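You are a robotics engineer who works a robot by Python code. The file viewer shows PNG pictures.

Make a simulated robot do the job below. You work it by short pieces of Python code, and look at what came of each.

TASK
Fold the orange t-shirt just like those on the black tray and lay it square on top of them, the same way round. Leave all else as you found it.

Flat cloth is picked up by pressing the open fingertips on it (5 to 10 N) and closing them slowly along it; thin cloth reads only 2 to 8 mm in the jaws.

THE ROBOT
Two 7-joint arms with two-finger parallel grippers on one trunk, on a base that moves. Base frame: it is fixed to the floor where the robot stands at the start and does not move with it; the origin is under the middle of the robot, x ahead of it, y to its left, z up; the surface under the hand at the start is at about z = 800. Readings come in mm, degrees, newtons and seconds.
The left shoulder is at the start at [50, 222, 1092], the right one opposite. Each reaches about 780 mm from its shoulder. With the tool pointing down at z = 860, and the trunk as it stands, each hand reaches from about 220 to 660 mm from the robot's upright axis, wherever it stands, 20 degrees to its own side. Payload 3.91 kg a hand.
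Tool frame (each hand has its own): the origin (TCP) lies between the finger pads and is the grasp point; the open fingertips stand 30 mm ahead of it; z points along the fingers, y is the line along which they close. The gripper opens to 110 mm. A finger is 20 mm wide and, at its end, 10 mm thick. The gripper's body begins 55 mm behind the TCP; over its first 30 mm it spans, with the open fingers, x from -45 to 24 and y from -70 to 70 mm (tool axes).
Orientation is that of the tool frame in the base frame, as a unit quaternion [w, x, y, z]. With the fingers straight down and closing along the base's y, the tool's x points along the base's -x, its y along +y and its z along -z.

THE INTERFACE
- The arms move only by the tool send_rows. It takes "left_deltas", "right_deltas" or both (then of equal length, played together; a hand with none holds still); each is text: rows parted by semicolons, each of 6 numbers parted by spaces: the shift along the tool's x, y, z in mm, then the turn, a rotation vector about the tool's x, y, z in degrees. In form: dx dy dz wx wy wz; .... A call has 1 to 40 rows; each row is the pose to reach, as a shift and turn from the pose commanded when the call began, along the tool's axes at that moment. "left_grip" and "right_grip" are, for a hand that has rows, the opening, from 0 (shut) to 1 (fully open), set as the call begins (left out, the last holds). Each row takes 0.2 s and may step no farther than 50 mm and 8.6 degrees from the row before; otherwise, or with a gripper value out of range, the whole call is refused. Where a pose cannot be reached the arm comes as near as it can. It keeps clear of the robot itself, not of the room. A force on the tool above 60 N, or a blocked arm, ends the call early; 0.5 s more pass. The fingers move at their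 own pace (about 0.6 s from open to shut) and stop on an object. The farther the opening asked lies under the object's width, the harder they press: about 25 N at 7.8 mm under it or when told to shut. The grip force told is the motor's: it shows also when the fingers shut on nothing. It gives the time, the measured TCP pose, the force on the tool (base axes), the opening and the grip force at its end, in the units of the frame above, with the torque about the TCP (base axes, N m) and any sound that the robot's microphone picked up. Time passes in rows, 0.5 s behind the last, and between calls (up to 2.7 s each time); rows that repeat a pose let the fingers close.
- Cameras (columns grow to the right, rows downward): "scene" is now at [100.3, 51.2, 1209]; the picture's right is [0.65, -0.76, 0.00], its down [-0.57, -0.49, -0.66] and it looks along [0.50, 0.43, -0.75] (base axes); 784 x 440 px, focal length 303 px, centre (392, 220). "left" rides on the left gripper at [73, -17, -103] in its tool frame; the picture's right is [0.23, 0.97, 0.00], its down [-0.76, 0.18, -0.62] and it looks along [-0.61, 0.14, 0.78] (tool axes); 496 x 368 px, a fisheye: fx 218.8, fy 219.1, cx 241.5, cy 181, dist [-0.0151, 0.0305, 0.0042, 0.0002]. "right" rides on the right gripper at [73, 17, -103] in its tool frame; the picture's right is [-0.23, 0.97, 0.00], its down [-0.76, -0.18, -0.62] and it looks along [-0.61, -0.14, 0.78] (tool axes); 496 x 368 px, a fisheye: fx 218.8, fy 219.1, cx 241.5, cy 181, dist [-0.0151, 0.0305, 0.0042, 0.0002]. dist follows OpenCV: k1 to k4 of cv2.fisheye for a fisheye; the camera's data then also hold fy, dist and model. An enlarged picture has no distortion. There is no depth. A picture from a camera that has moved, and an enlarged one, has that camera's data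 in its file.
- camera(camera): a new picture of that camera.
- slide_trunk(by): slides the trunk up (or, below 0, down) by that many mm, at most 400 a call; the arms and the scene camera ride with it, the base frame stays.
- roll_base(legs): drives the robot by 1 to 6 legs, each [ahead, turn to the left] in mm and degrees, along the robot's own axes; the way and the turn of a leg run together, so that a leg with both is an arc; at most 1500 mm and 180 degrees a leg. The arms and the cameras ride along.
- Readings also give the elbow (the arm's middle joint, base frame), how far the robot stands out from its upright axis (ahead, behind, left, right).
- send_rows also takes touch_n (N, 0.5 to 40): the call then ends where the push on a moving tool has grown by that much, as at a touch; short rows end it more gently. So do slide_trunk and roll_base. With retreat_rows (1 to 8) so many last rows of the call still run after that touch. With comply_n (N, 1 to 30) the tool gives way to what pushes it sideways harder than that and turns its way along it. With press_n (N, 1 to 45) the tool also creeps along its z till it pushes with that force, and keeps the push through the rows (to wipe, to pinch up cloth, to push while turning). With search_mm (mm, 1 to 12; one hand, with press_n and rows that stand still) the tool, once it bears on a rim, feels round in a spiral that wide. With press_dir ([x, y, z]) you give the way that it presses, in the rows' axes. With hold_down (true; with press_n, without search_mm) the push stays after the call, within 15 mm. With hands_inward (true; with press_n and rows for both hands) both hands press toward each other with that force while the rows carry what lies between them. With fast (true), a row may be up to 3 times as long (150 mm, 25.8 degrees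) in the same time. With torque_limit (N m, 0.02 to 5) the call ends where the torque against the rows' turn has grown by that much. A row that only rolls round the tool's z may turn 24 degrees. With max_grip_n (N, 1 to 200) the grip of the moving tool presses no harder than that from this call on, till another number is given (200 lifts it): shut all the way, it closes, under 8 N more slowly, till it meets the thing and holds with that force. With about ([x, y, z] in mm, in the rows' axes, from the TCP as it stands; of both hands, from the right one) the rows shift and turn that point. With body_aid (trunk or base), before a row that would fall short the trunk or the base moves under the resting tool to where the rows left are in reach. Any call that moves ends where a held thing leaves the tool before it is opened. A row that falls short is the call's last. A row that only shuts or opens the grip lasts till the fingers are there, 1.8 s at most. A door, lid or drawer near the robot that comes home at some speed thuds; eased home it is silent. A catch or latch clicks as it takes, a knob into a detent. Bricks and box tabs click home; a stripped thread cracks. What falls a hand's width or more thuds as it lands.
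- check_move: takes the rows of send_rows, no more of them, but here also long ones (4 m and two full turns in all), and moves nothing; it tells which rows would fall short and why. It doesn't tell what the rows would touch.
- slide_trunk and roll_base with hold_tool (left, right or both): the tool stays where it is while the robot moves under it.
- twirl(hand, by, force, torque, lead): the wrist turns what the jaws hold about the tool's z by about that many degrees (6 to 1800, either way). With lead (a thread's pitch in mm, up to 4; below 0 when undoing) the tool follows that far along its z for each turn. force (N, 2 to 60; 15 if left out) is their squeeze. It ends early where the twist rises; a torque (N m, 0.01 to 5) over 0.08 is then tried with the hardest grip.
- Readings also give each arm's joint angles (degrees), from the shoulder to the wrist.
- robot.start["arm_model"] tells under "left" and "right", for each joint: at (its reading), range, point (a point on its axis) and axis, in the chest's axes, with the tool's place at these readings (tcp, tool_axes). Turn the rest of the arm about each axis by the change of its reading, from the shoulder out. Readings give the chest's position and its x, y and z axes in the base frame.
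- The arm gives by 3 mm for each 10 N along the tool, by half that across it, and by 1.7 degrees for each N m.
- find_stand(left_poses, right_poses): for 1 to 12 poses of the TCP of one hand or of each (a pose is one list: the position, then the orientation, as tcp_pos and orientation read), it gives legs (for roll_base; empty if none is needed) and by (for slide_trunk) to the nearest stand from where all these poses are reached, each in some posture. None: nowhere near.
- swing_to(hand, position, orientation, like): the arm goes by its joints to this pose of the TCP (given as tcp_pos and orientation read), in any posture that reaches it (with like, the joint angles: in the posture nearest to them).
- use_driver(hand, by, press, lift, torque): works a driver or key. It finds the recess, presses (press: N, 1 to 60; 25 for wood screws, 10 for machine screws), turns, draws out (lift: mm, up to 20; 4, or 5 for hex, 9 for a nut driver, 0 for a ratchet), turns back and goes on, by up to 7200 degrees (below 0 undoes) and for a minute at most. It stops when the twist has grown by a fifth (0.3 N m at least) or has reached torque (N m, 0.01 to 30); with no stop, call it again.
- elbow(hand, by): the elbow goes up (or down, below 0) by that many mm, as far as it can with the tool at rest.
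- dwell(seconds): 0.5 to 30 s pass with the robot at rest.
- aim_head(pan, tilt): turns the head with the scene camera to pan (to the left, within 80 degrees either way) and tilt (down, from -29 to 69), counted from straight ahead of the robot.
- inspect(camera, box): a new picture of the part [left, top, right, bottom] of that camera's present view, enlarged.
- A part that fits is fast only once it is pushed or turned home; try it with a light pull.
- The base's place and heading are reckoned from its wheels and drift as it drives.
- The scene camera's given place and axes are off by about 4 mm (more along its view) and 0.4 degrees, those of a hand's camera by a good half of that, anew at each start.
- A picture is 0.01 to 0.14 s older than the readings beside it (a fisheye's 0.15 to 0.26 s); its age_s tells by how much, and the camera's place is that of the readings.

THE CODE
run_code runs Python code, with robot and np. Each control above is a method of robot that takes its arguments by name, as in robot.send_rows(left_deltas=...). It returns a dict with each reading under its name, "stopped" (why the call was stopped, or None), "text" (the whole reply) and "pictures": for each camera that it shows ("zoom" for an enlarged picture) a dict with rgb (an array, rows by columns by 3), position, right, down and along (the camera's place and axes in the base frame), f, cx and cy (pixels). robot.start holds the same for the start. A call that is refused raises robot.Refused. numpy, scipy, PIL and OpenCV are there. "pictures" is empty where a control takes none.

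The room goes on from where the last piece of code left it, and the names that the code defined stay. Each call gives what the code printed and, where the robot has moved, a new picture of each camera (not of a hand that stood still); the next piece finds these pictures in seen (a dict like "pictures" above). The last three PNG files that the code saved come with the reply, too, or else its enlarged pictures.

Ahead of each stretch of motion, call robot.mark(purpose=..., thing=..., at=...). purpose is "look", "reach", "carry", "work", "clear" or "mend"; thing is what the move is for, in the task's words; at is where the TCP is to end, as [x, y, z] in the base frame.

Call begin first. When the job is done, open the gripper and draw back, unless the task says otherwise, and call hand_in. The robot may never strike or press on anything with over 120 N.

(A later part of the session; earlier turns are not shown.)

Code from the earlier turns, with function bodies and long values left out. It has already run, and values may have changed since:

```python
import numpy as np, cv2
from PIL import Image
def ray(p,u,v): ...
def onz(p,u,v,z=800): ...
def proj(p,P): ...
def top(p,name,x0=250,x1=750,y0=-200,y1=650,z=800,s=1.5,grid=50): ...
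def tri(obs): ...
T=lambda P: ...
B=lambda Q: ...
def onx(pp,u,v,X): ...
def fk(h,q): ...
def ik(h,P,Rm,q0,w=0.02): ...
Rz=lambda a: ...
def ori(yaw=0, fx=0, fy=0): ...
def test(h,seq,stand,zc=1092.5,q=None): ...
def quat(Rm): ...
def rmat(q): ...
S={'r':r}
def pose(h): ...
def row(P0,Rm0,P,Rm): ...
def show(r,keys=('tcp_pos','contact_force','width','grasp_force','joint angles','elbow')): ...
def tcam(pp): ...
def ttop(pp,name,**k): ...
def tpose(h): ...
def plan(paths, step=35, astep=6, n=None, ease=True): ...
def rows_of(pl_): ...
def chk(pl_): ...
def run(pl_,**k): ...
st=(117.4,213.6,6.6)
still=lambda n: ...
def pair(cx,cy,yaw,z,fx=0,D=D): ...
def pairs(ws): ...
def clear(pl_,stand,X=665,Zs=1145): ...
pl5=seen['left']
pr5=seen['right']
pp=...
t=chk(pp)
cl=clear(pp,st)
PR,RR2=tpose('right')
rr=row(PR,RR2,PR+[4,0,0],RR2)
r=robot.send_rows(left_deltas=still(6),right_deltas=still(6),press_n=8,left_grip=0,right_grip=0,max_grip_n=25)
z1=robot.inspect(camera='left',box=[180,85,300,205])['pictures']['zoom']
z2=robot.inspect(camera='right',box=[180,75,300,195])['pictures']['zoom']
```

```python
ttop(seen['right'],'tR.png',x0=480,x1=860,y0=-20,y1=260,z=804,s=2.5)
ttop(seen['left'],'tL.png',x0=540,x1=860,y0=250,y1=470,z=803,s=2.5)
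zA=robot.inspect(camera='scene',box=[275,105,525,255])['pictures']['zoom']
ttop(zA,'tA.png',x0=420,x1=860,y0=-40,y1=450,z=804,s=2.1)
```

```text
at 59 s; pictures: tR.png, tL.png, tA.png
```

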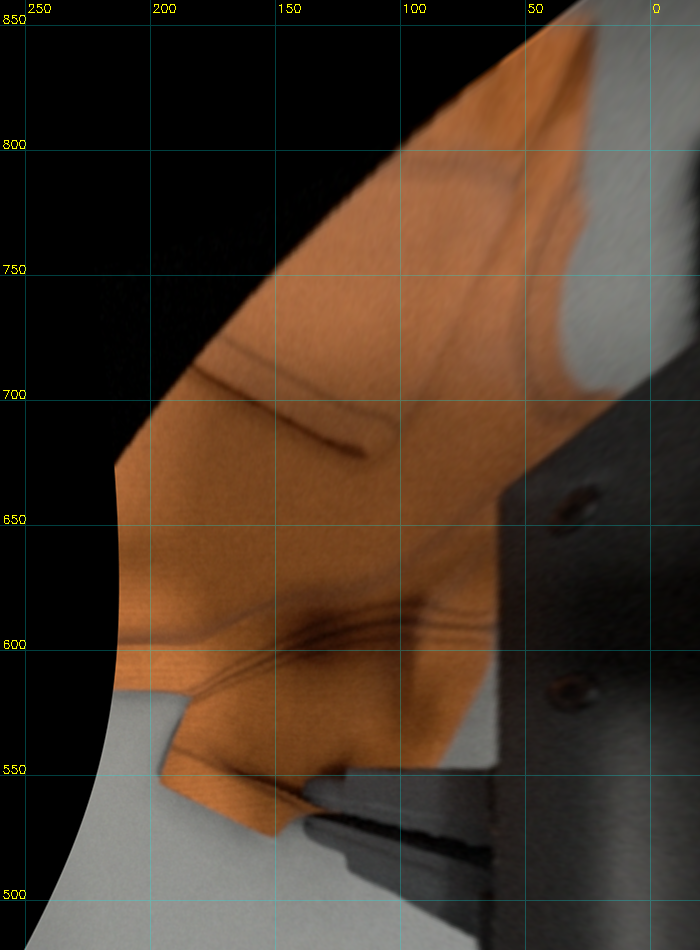

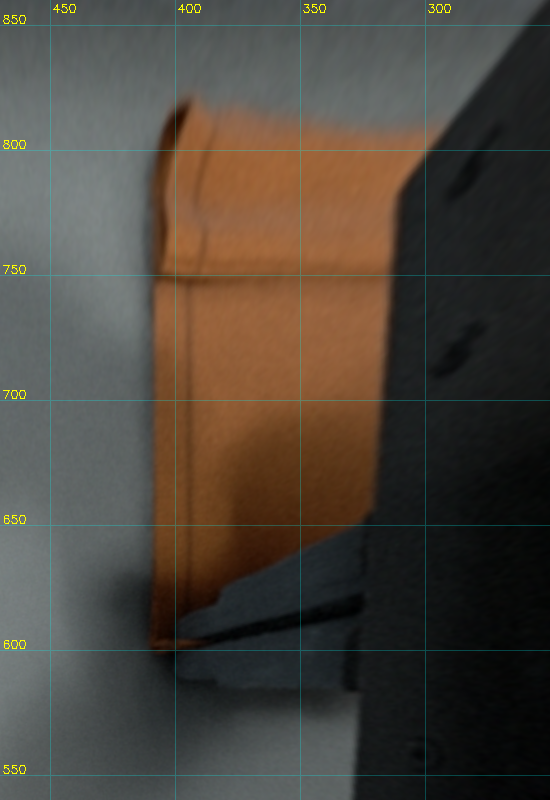

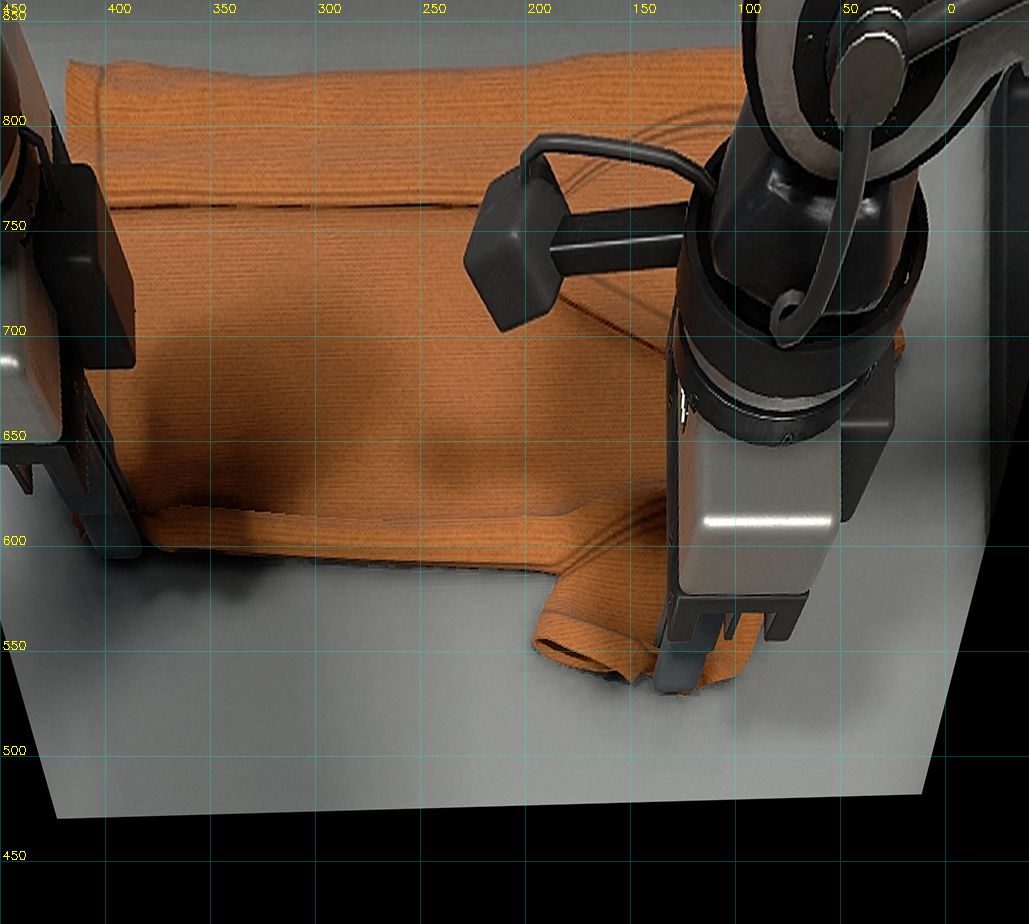

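```python
Lw=[((576,392,838),ori(-90,3)),((584,392,851),ori(-90,3)),((605,392,859),ori(-90,1)),((620,392,851),ori(-90,-3)),((628,392,842),ori(-90,-5))]
Rw=[((502,126,842),ori(-90,4)),((533,126,893),ori(-90,9)),((598,126,908),ori(-90,9)),((658,126,874),ori(-90,5)),((695,126,847),ori(-90,0))]
pp=plan({'left':Lw,'right':Rw},step=14,astep=3)
t=chk(pp);cl=clear(pp,st);print(cl)
if 'every row' in t and min(min(v) for v in cl.values())>=18:
    robot.mark(purpose='work',thing='orange t-shirt, fold the second side',at=B([695,126,847]).tolist())
    r=run(pp)
    zA=robot.inspect(camera='scene',box=[275,105,525,255])['pictures']['zoom']
    ttop(zA,'tA.png',x0=500,x1=860,y0=-40,y1=450,z=806,s=2.1)
    z1=robot.inspect(camera='left',box=[180,85,300,205])['pictures']['zoom']
    z2=robot.inspect(camera='right',box=[120,20,360,260])['pictures']['zoom']
    Image.fromarray(np.hstack([z1['rgb'],z2['rgb']])).save('h.png')
```

```text
24 rows: every row is in reach
{'left': [91, 94, 96, 95, 93, 90, 87, 83, 80, 75, 69, 64, 59, 56, 54, 52, 52, 52, 52, 52, 53, 54, 56, 58], 'right': [132, 142, 149, 152, 148, 141, 132, 122, 114, 102, 88, 73, 59, 47, 36, 29, 25, 25, 26, 29, 33, 39, 44, 47]}
stopped: None t 63.8 base [85.2, 228.3, 14.9] chest [83.4, 230.0, 1092.5]
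left T [625.8 391.9 837.8] F [-1.1, -1.4, 2.4] w 2.5 g 25.4 q [  88.   20. -100.   67.   96.  -84.  -51.] elb [ 415.  558. 1080.]
right T [695.1 125.2 843.2] F [-1.1, -0.3, 1.6] w 3.0 g 24.4 q [  93.   21. -110.   61.  -78.   76.  -45.] elb [ 484.  -56. 1102.]
["left joints allow a turn about the tool's z of: [120.0, -220.0]", "right joints allow a turn about the tool's z of: [220.0, -120.0]", 'stops so far: 1']
at 64 s; pictures: scene, right, left, tA.png, h.png
```

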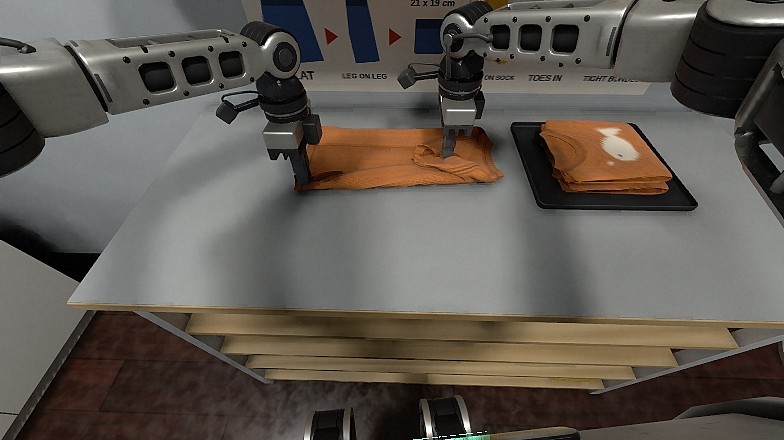

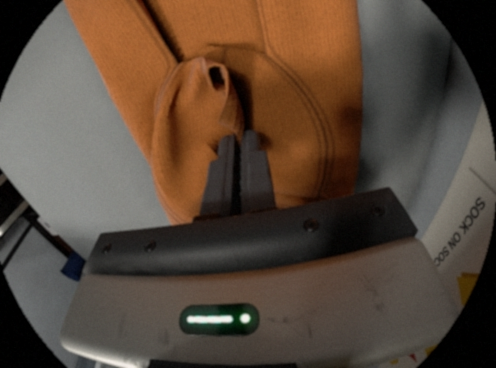

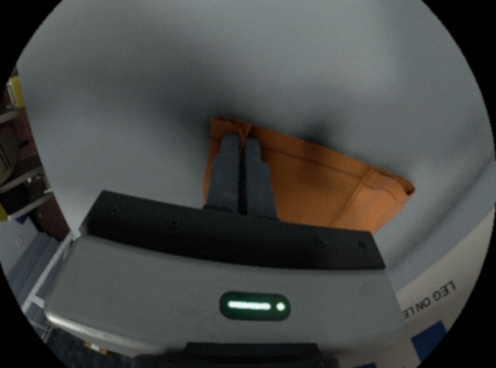

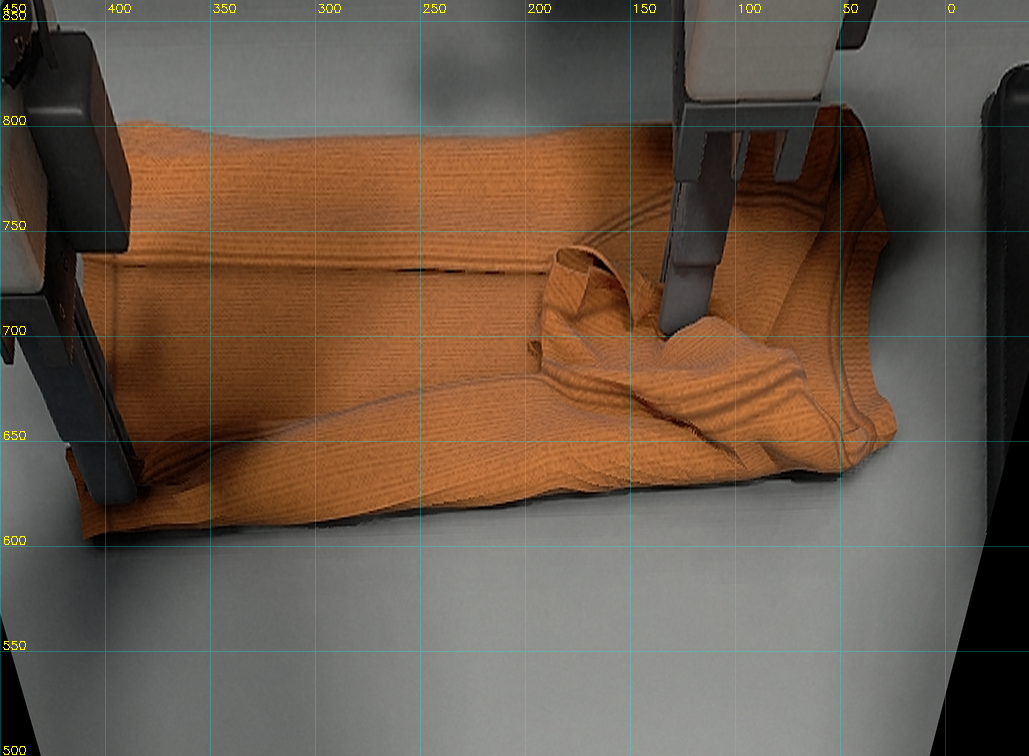

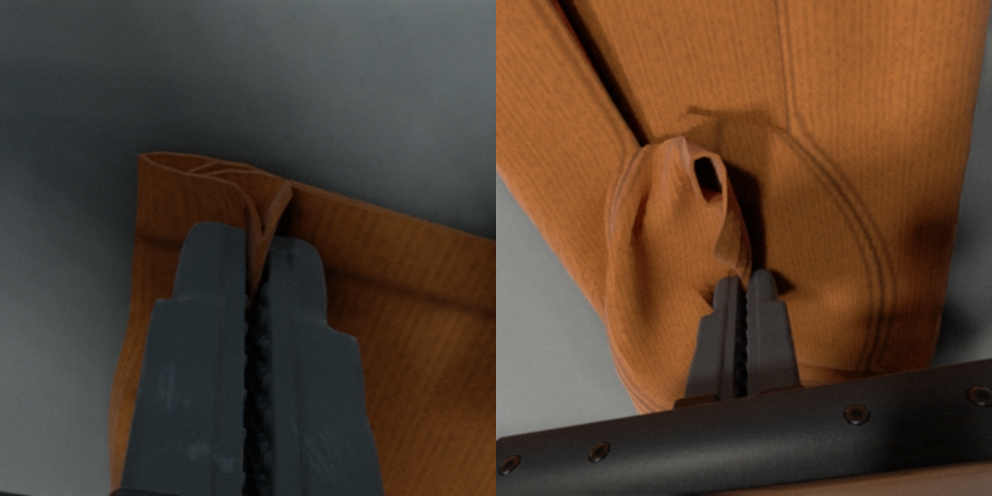

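```python
z1=robot.inspect(camera='scene',box=[395,120,515,195])['pictures']['zoom']
z2=robot.inspect(camera='scene',box=[280,140,400,205])['pictures']['zoom']
Image.fromarray(z1['rgb']).save('a.png');Image.fromarray(z2['rgb']).save('b.png')
i1=ttop(seen['right'],None,x0=560,x1=840,y0=20,y1=260,z=808,s=2.2)
i2=ttop(seen['left'],None,x0=560,x1=840,y0=260,y1=460,z=806,s=2.2)
Image.fromarray(np.hstack([i2,i1])).save('c.png')
```

```text
at 64 s; pictures: a.png, b.png, c.png
```

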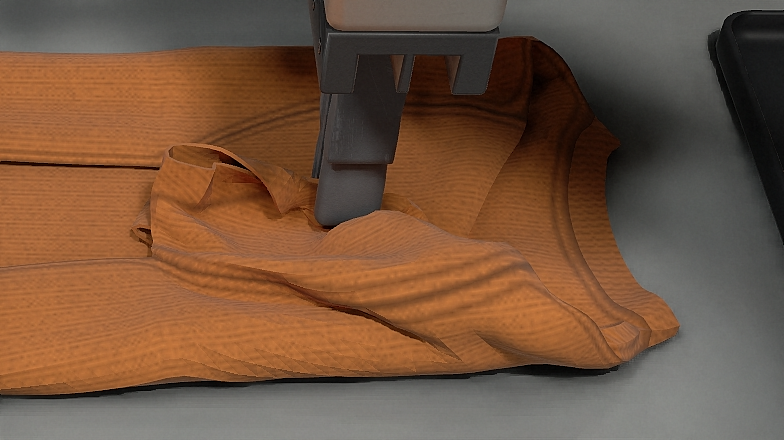

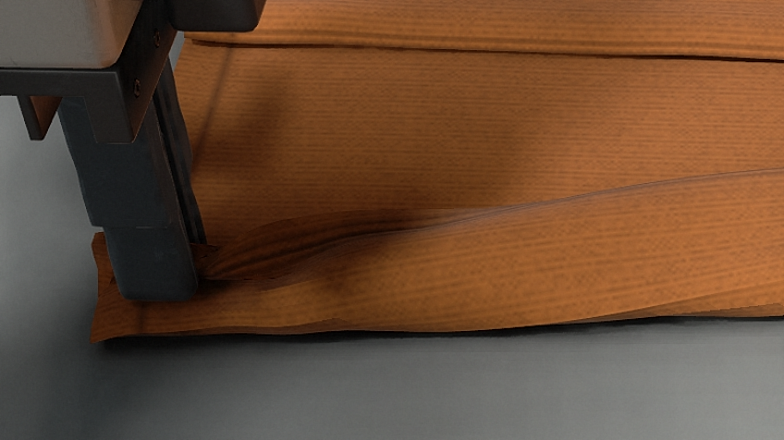

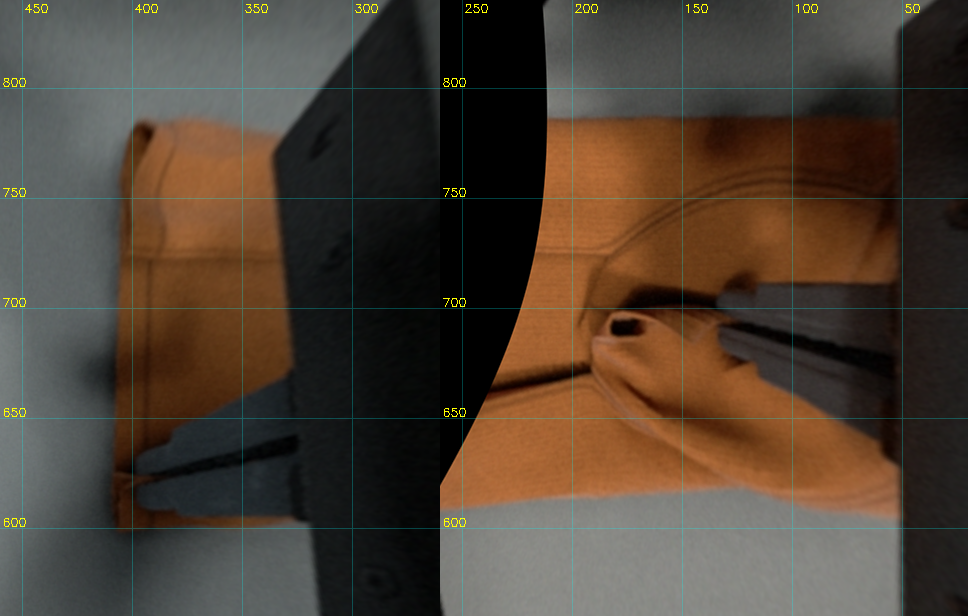

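```python
Lw=[((633,392,843),ori(-90,-5)),((640,392,843),ori(-90,-6))]
Rw=[((714,124,856),ori(-90,0)),((730,122,850),ori(-90,2))]
pp=plan({'left':Lw,'right':Rw},step=8,astep=3)
t=chk(pp);cl=clear(pp,st);print(cl)
if 'every row' in t and min(min(v) for v in cl.values())>=18:
    robot.mark(purpose='work',thing='orange t-shirt, fold the second side',at=B([730,122,850]).tolist())
    r=run(pp)
    zA=robot.inspect(camera='scene',box=[275,105,525,255])['pictures']['zoom']
    ttop(zA,'tA.png',x0=560,x1=860,y0=-40,y1=450,z=806,s=2.1)
    z1=robot.inspect(camera='left',box=[180,85,300,205])['pictures']['zoom']
    z2=robot.inspect(camera='right',box=[120,20,360,260])['pictures']['zoom']
    Image.fromarray(np.hstack([z1['rgb'],z2['rgb']])).save('h.png')
    z1=robot.inspect(camera='scene',box=[395,120,515,195])['pictures']['zoom'];Image.fromarray(z1['rgb']).save('a.png')
```

```text
7 rows: every row is in reach
{'left': [60, 58, 57, 56, 55, 55, 55], 'right': [46, 42, 39, 37, 37, 38, 40]}
stopped: None t 65.6 base [85.3, 228.3, 14.9] chest [83.7, 230.2, 1092.4]
left T [640.7 392.4 840.9] F [-0.8, -0.2, 0.7] w 2.5 g 25.1 q [  88.   17. -100.   60.   97.  -85.  -54.] elb [ 421.  543. 1078.]
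right T [730.  122.4 850. ] F [0.9, -0.2, 1.4] w 2.8 g 24.0 q [  92.   17. -108.   50.  -78.   76.  -52.] elb [ 487.  -35. 1096.]
["left joints allow a turn about the tool's z of: [110.0, -230.0]", "right joints allow a turn about the tool's z of: [230.0, -120.0]", 'stops so far: 1']
at 66 s; pictures: scene, right, left, tA.png, h.png, a.png
```

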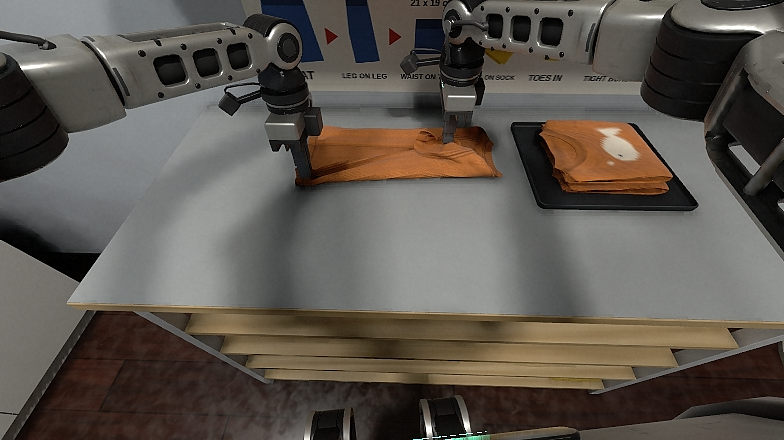

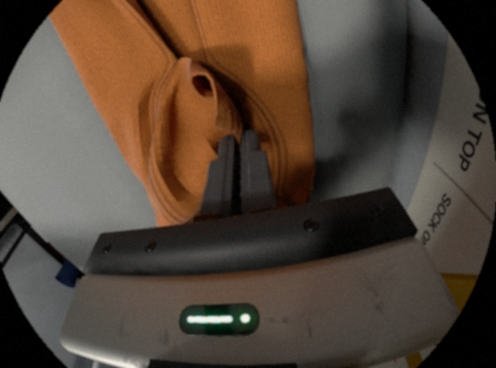

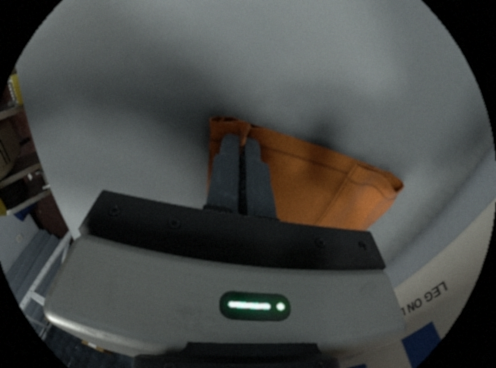

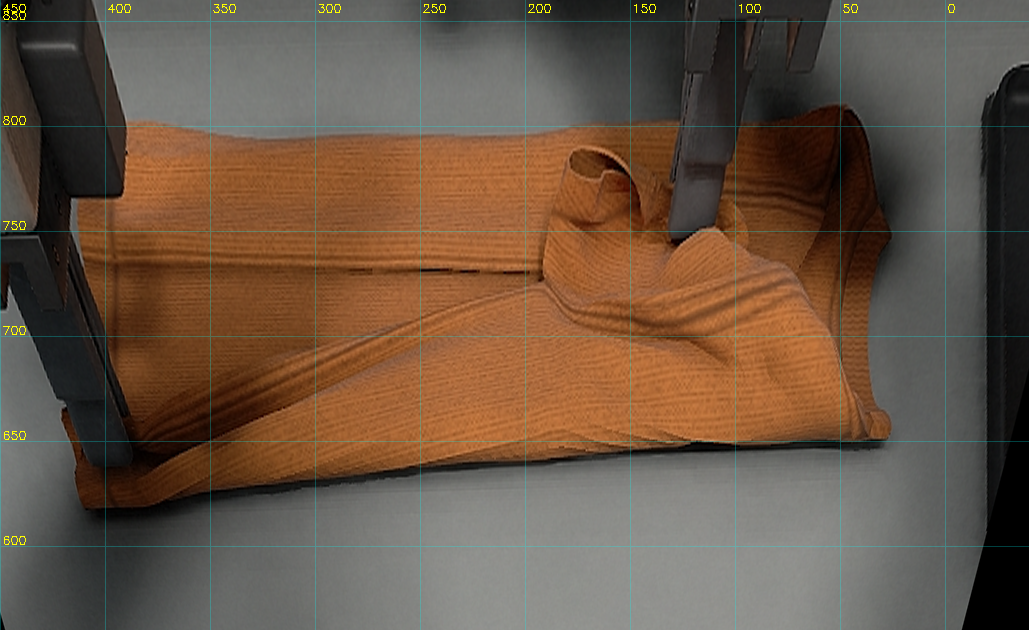

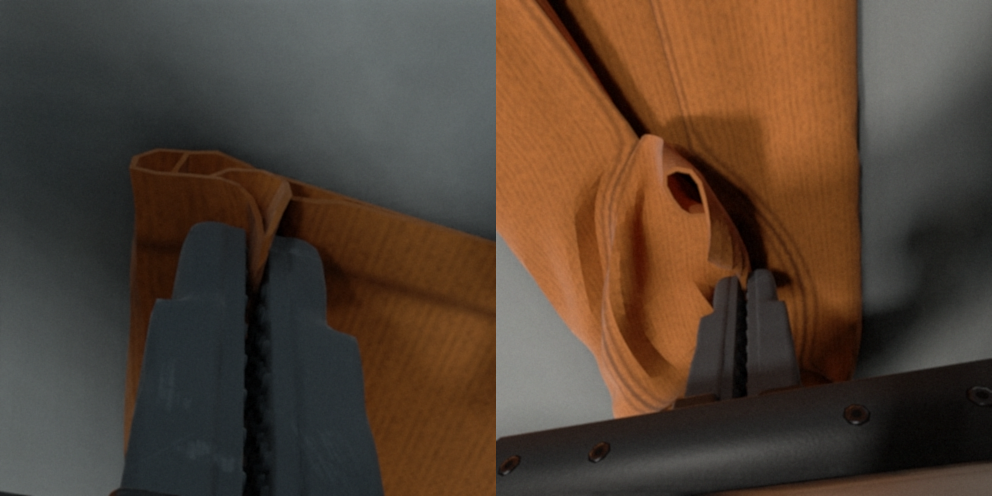

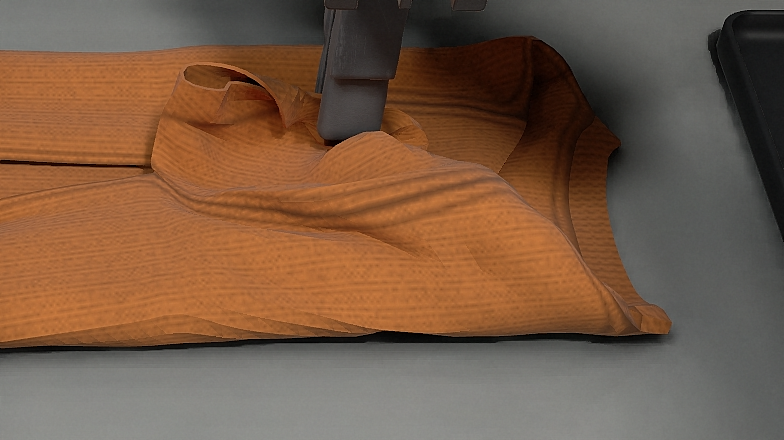

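```python
def clear(pl_,stand,X=665,Zs=1147):
    Rb=Rz(stand[2]);o=np.array([stand[0],stand[1],S['r']['chest position'][2]]);res={}
    dist=lambda P:np.hypot(max(X-P[0],0),max(Zs-P[2],0))
    for h,seq in pl_.items():
        q=np.array(S['r'][h+'_joint angles']);m=[]
        for P,Rm in seq:
            q,e=ik(h,Rb.T@(P-o),Rb.T@Rm,q);pts=[Rb@x+o for x in fk(h,q)[2]]
            d=[dist(pts[5])-46]+[dist(pts[3]+(pts[5]-pts[3])*t)-44 for t in (0,.3,.6,.8)]
            d+=[dist(P+Rm@np.array([x,y,z])) for x in (-45,24) for y in (-72,72) for z in (-55,-110)]+[dist(P+Rm@np.array([73,-17 if h=='left' else 17,-110]))-35,dist(P+Rm@np.array([0,0,30]))-15]
            m.append(round(min(d)))
        res[h]=m
    return res
def safe(pp,m=10):
    t=chk(pp);cl=clear(pp,st);print({h:min(v) for h,v in cl.items()});return 'every row' in t and min(min(v) for v in cl.values())>=m
def look(x0=560,x1=860):
    zA=robot.inspect(camera='scene',box=[275,105,525,255])['pictures']['zoom']
    ttop(zA,'tA.png',x0=x0,x1=x1,y0=-40,y1=450,z=806,s=2.1)
    z1=robot.inspect(camera='left',box=[160,65,320,225])['pictures']['zoom']
    z2=robot.inspect(camera='right',box=[120,20,360,260])['pictures']['zoom']
    Image.fromarray(np.hstack([z1['rgb'],z2['rgb']])).save('h.png')
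    z1=robot.inspect(camera='scene',box=[385,110,525,215])['pictures']['zoom'];Image.fromarray(z1['rgb']).save('a.png')
pp=plan({'right':[((685,125,876),ori(-90,-3)),((630,126,900),ori(-90,0)),((590,126,915),ori(-90,0))]},step=16,astep=3)
if safe(pp):
    robot.mark(purpose='mend',thing='orange t-shirt, straighten the cupped sleeve',at=B([590,126,915]).tolist())
    r=run(pp);look(x0=520)
```

```text
12 rows: every row is in reach
{'right': 20}
stopped: None t 68.6 base [85.3, 228.3, 14.9] chest [83.9, 230.2, 1092.5]
left T [640.5 392.3 841.2] F [-0.4, 0.5, 0.2] w 2.5 g 24.8 q [  88.   17. -100.   60.   97.  -85.  -54.] elb [ 421.  543. 1078.]
right T [590.9 126.1 915. ] F [0.4, -1.1, 0.5] w 2.8 g 23.9 q [ 106.   34. -109.   97.  -78.   79.  -24.] elb [ 455. -123. 1157.]
["right joints allow a turn about the tool's z of: [210.0, -140.0]", 'stops so far: 1']
at 69 s; pictures: scene, right, tA.png, h.png, a.png
```

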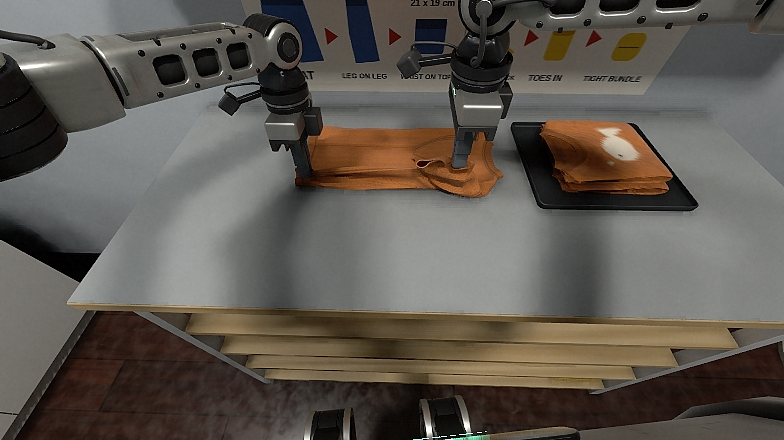

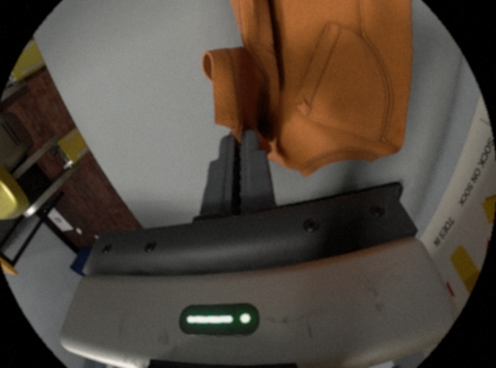

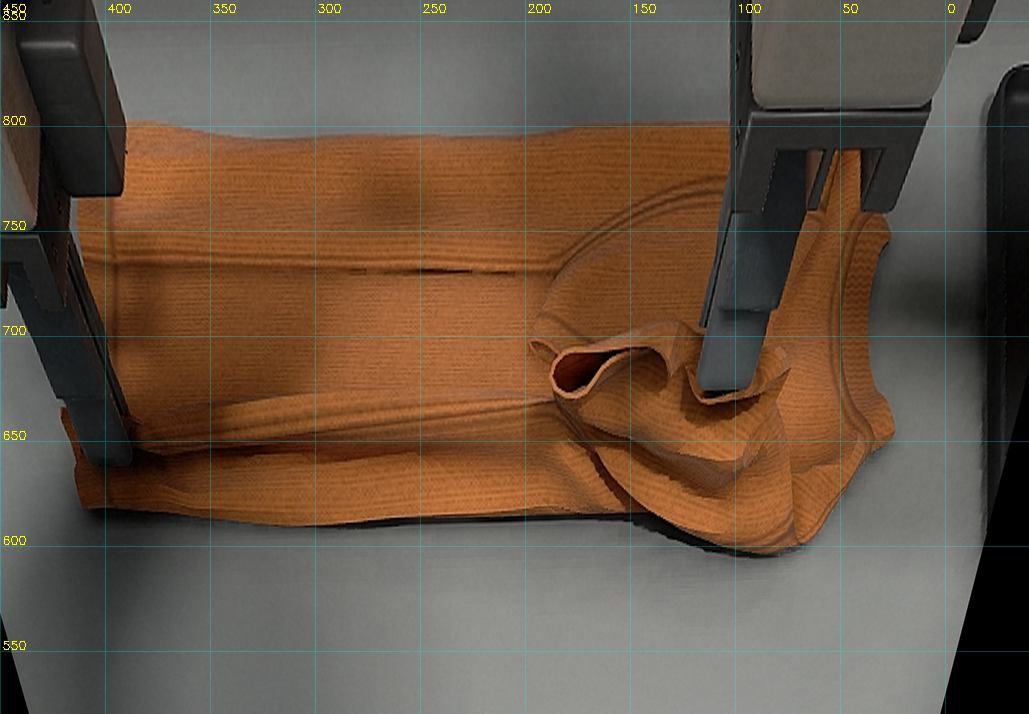

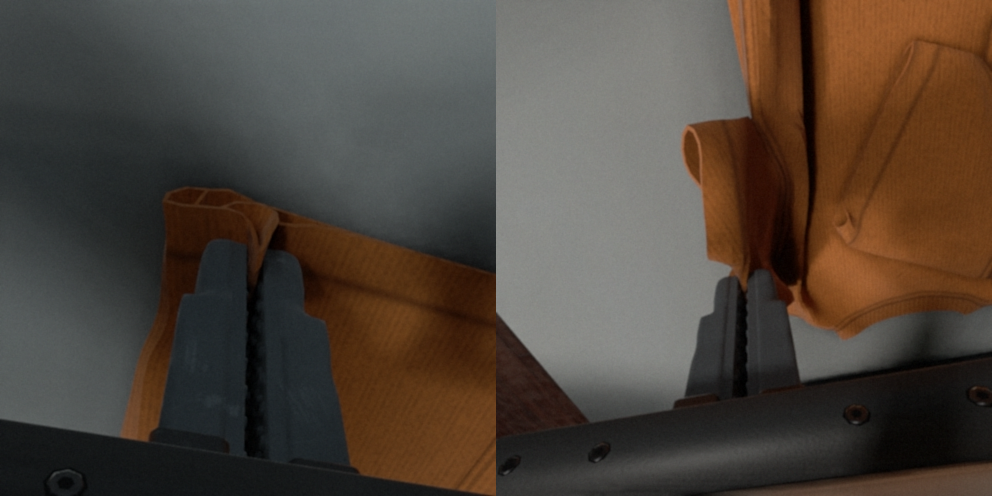

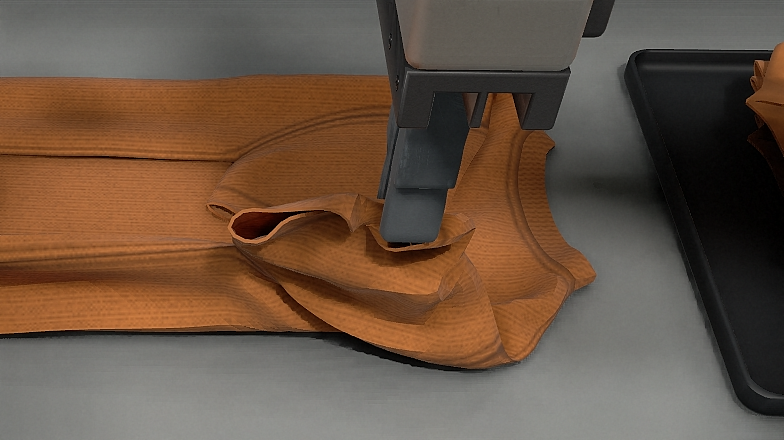

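```python
pp=plan({'right':[((612,126,912),ori(-90,-8)),((650,126,897),ori(-90,-19)),((678,126,872),ori(-90,-29)),((688,126,852),ori(-90,-33))]},step=14,astep=3.5)
if safe(pp):
    robot.mark(purpose='work',thing='orange t-shirt, lay the second sleeve over',at=B([688,126,852]).tolist())
    r=run(pp);look(x0=560)
```

```text
12 rows: right hand would fall short: row 10, 11, 12 (row 10: the arm is stretched; short by 8.0 mm and 2.0 degrees; no clear posture reaches the last pose from here; it does with the base 100.0 mm ahead and 0.0 to the left; it does with the tool turned by [21.0, -18.0, -12.0] degrees about the base axes; with body_aid the robot looks for a place from which the rows are in reach)
{'right': 5}
at 69 s; pictures: scene
```

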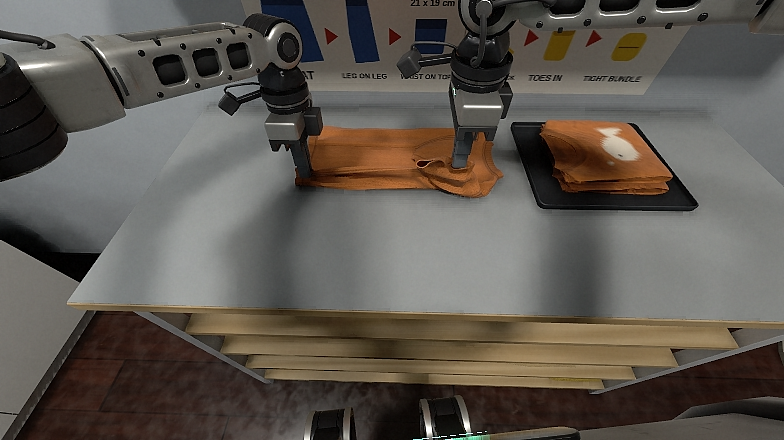

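```python
pp=plan({'right':[((612,126,903),ori(-90,-7)),((648,126,888),ori(-90,-17)),((672,126,868),ori(-90,-24)),((682,126,852),ori(-90,-25))]},step=14,astep=3.5)
if safe(pp):
    robot.mark(purpose='work',thing='orange t-shirt, lay the second sleeve over',at=B([682,126,852]).tolist())
    r=run(pp);look(x0=560)
```

```text
11 rows: every row is in reach
{'right': 16}
stopped: None t 71.9 base [85.3, 228.3, 14.9] chest [83.8, 230.2, 1095.7]
left T [640.5 392.5 841.1] F [0.1, 0.8, 0.8] w 2.5 g 25.4 q [  88.   17. -100.   60.   97.  -85.  -54.] elb [ 421.  543. 1080.]
right T [680.3 126.4 852.3] F [-0.8, -0.7, 0.3] w 2.8 g 24.1 q [  84.   -5. -121.    3.  -54.  106.  -76.] elb [ 477.   75. 1053.]
["right joints allow a turn about the tool's z of: [10.0, -10.0]", 'stops so far: 1']
at 72 s; pictures: scene, right, tA.png, h.png, a.png
```

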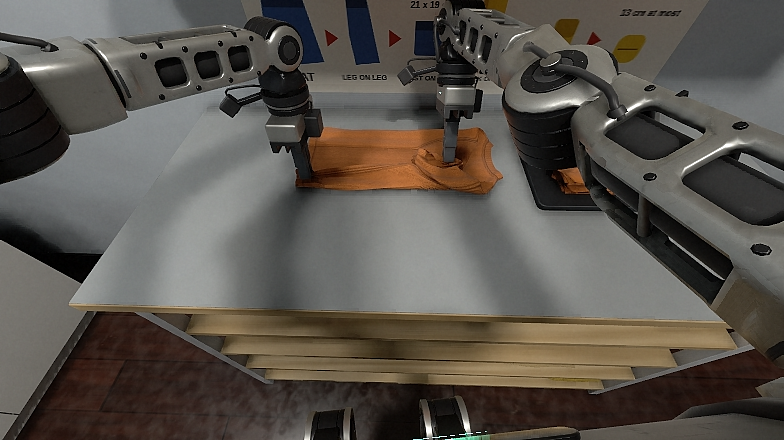

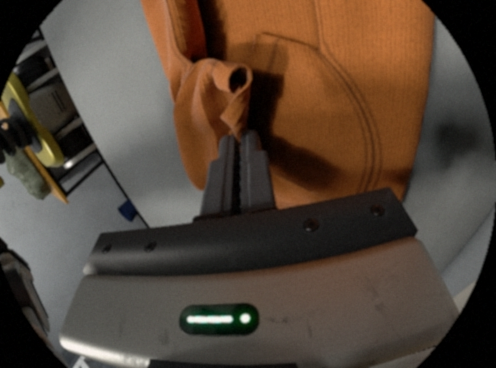

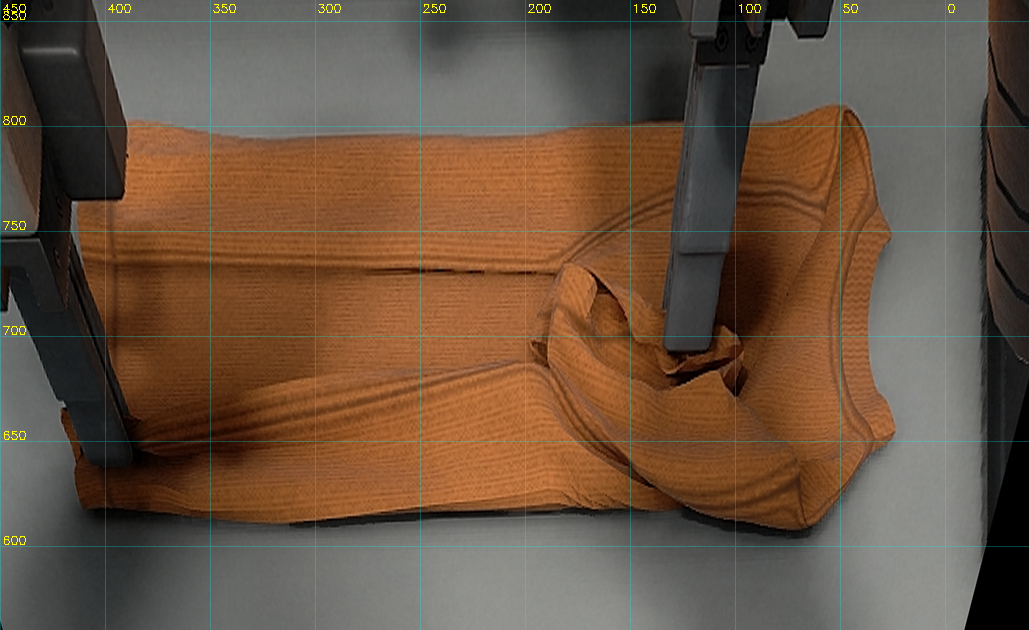

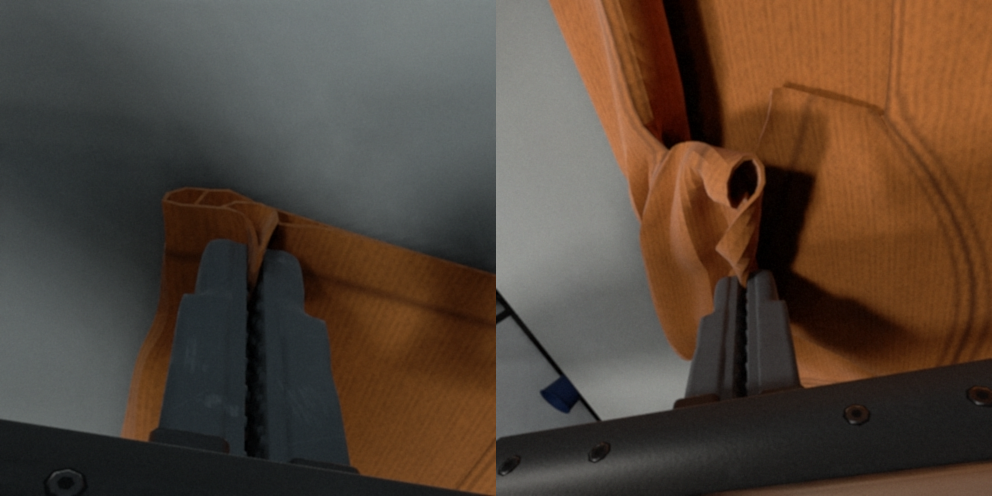

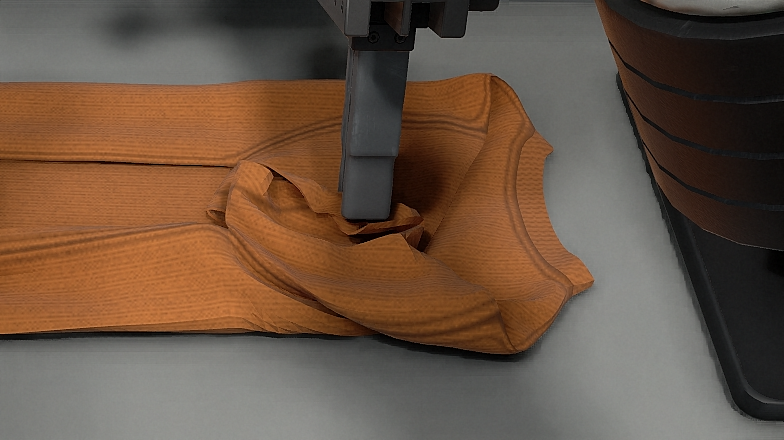

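```python
pp=plan({'right':[((690,125,855),ori(-90,-14))]},step=8,astep=3)
if safe(pp):
    r=run(pp)
    robot.mark(purpose='clear',thing='orange t-shirt, second sleeve',at=B([715,120,892]).tolist())
    r=robot.send_rows(right_deltas=still(2),right_grip=0.22);
    S['r']=r
    pp=plan({'right':[((700,124,875),ori(-90,-8)),((718,120,892),ori(-90,3))]},step=14,astep=4)
    if safe(pp): r=run(pp)
    look()
```

```text
5 rows: every row is in reach
{'right': 59}
stopped: None t 73.4 base [85.3, 228.3, 14.9] chest [83.9, 230.3, 1095.3]
left T [640.7 392.4 841.2] F [0.2, 0.9, -0.7] w 2.5 g 25.4 q [  88.   17. -100.   60.   97.  -85.  -54.] elb [ 421.  543. 1080.]
right T [691.1 125.  854.3] F [0.1, -0.8, 1.4] w 2.8 g 24.2 q [  94.   11. -120.   40.  -57.   87.  -60.] elb [ 489.   -5. 1106.]
["right joints allow a turn about the tool's z of: [230.0, -110.0]", 'stops so far: 1']
6 rows: every row is in reach
{'right': 7}
at 74 s; pictures: scene, right, tA.png, h.png, a.png
```

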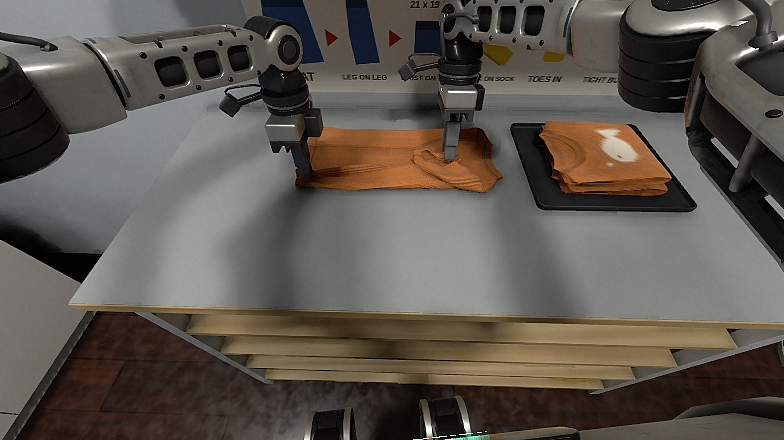

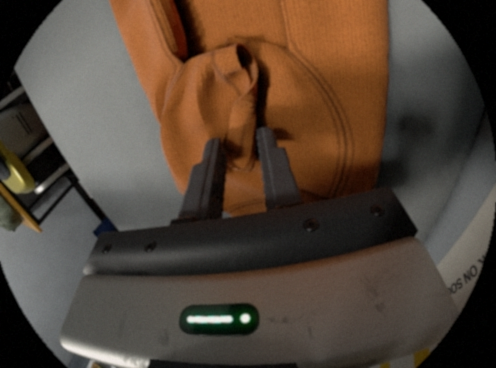

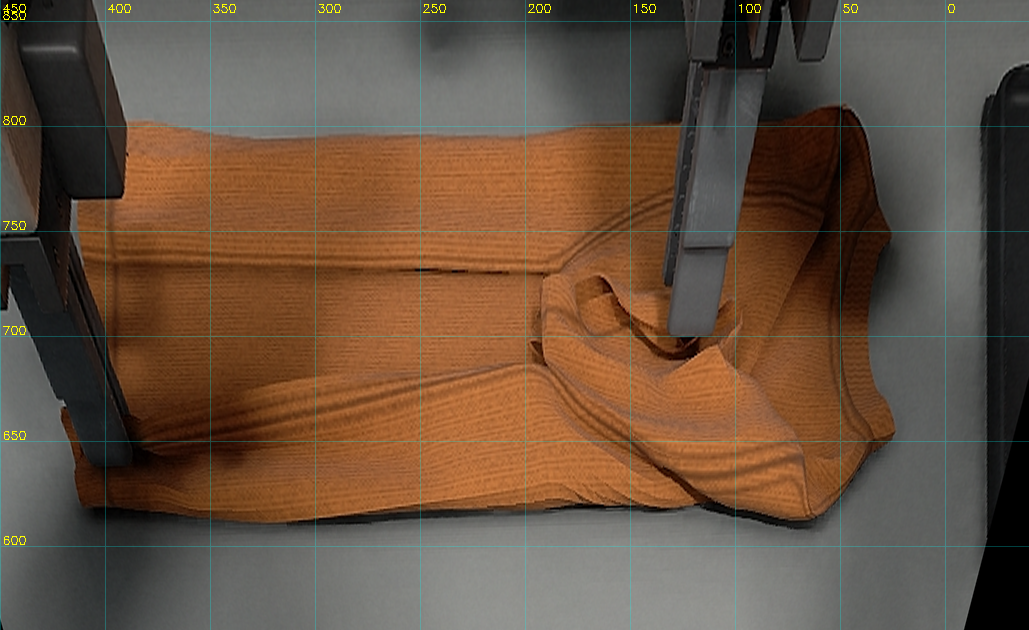

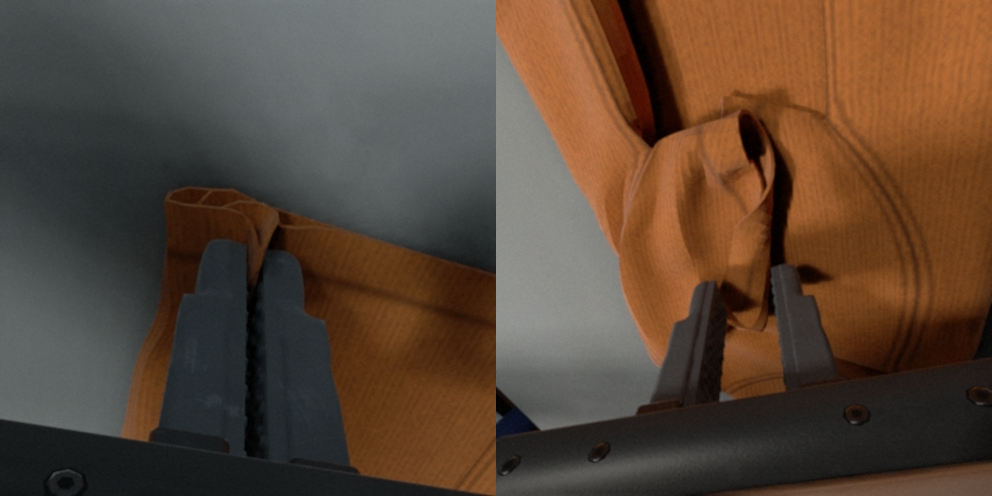

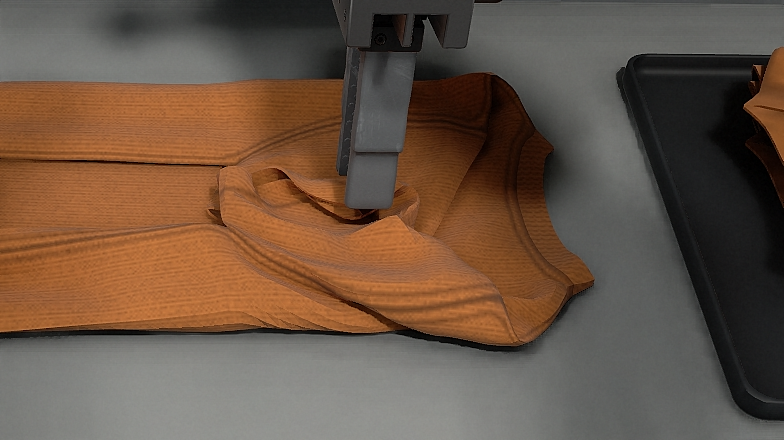

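```python
zr=robot.inspect(camera='right',box=[150,25,310,205])['pictures']['zoom']
zs=robot.inspect(camera='scene',box=[402,135,502,198])['pictures']['zoom']
Image.fromarray(cv2.resize(zr['rgb'],None,fx=1.8,fy=1.8,interpolation=cv2.INTER_CUBIC)).save('a.png');Image.fromarray(zs['rgb']).save('b.png')
```

```text
at 74 s; pictures: a.png, b.png
```

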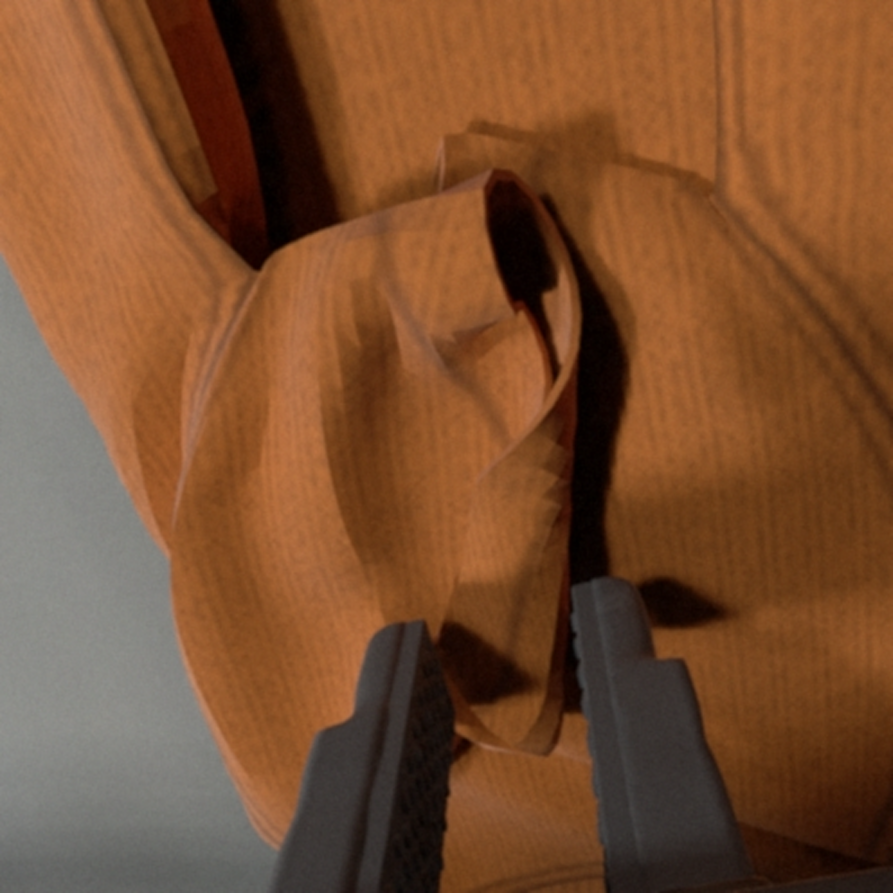

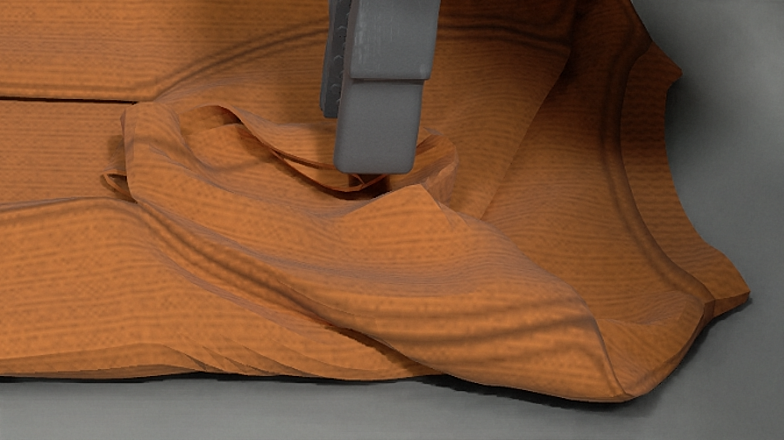

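```python
robot.mark(purpose='clear',thing='orange t-shirt, hem corner',at=B([672,392,860]).tolist())
r=robot.send_rows(left_deltas=still(2),left_grip=0.16);S['r']=r
pp=plan({'left':[((655,392,843),ori(-90,-4)),((672,392,843),ori(-90,0)),((678,390,868),ori(-88,3))]},step=11,astep=3)
if safe(pp): r=run(pp)
look()
```

```text
7 rows: every row is in reach
{'left': 43}
stopped: None t 76.8 base [85.3, 228.3, 14.9] chest [83.8, 230.2, 1095.3]
left T [677.8 389.7 868. ] F [-0.3, -0.3, 0.2] w 17.7 g 0.0 q [ 90.  16. -98.  58.  92. -81. -52.] elb [ 423.  538. 1092.]
right T [691.  124.9 854.3] F [0.1, -0.8, 1.4] w 23.7 g 0.1 q [  94.   11. -120.   40.  -57.   87.  -60.] elb [ 489.   -5. 1106.]
["left joints allow a turn about the tool's z of: [120.0, -220.0]", 'stops so far: 1']
at 77 s; pictures: scene, left, tA.png, h.png, a.png
```

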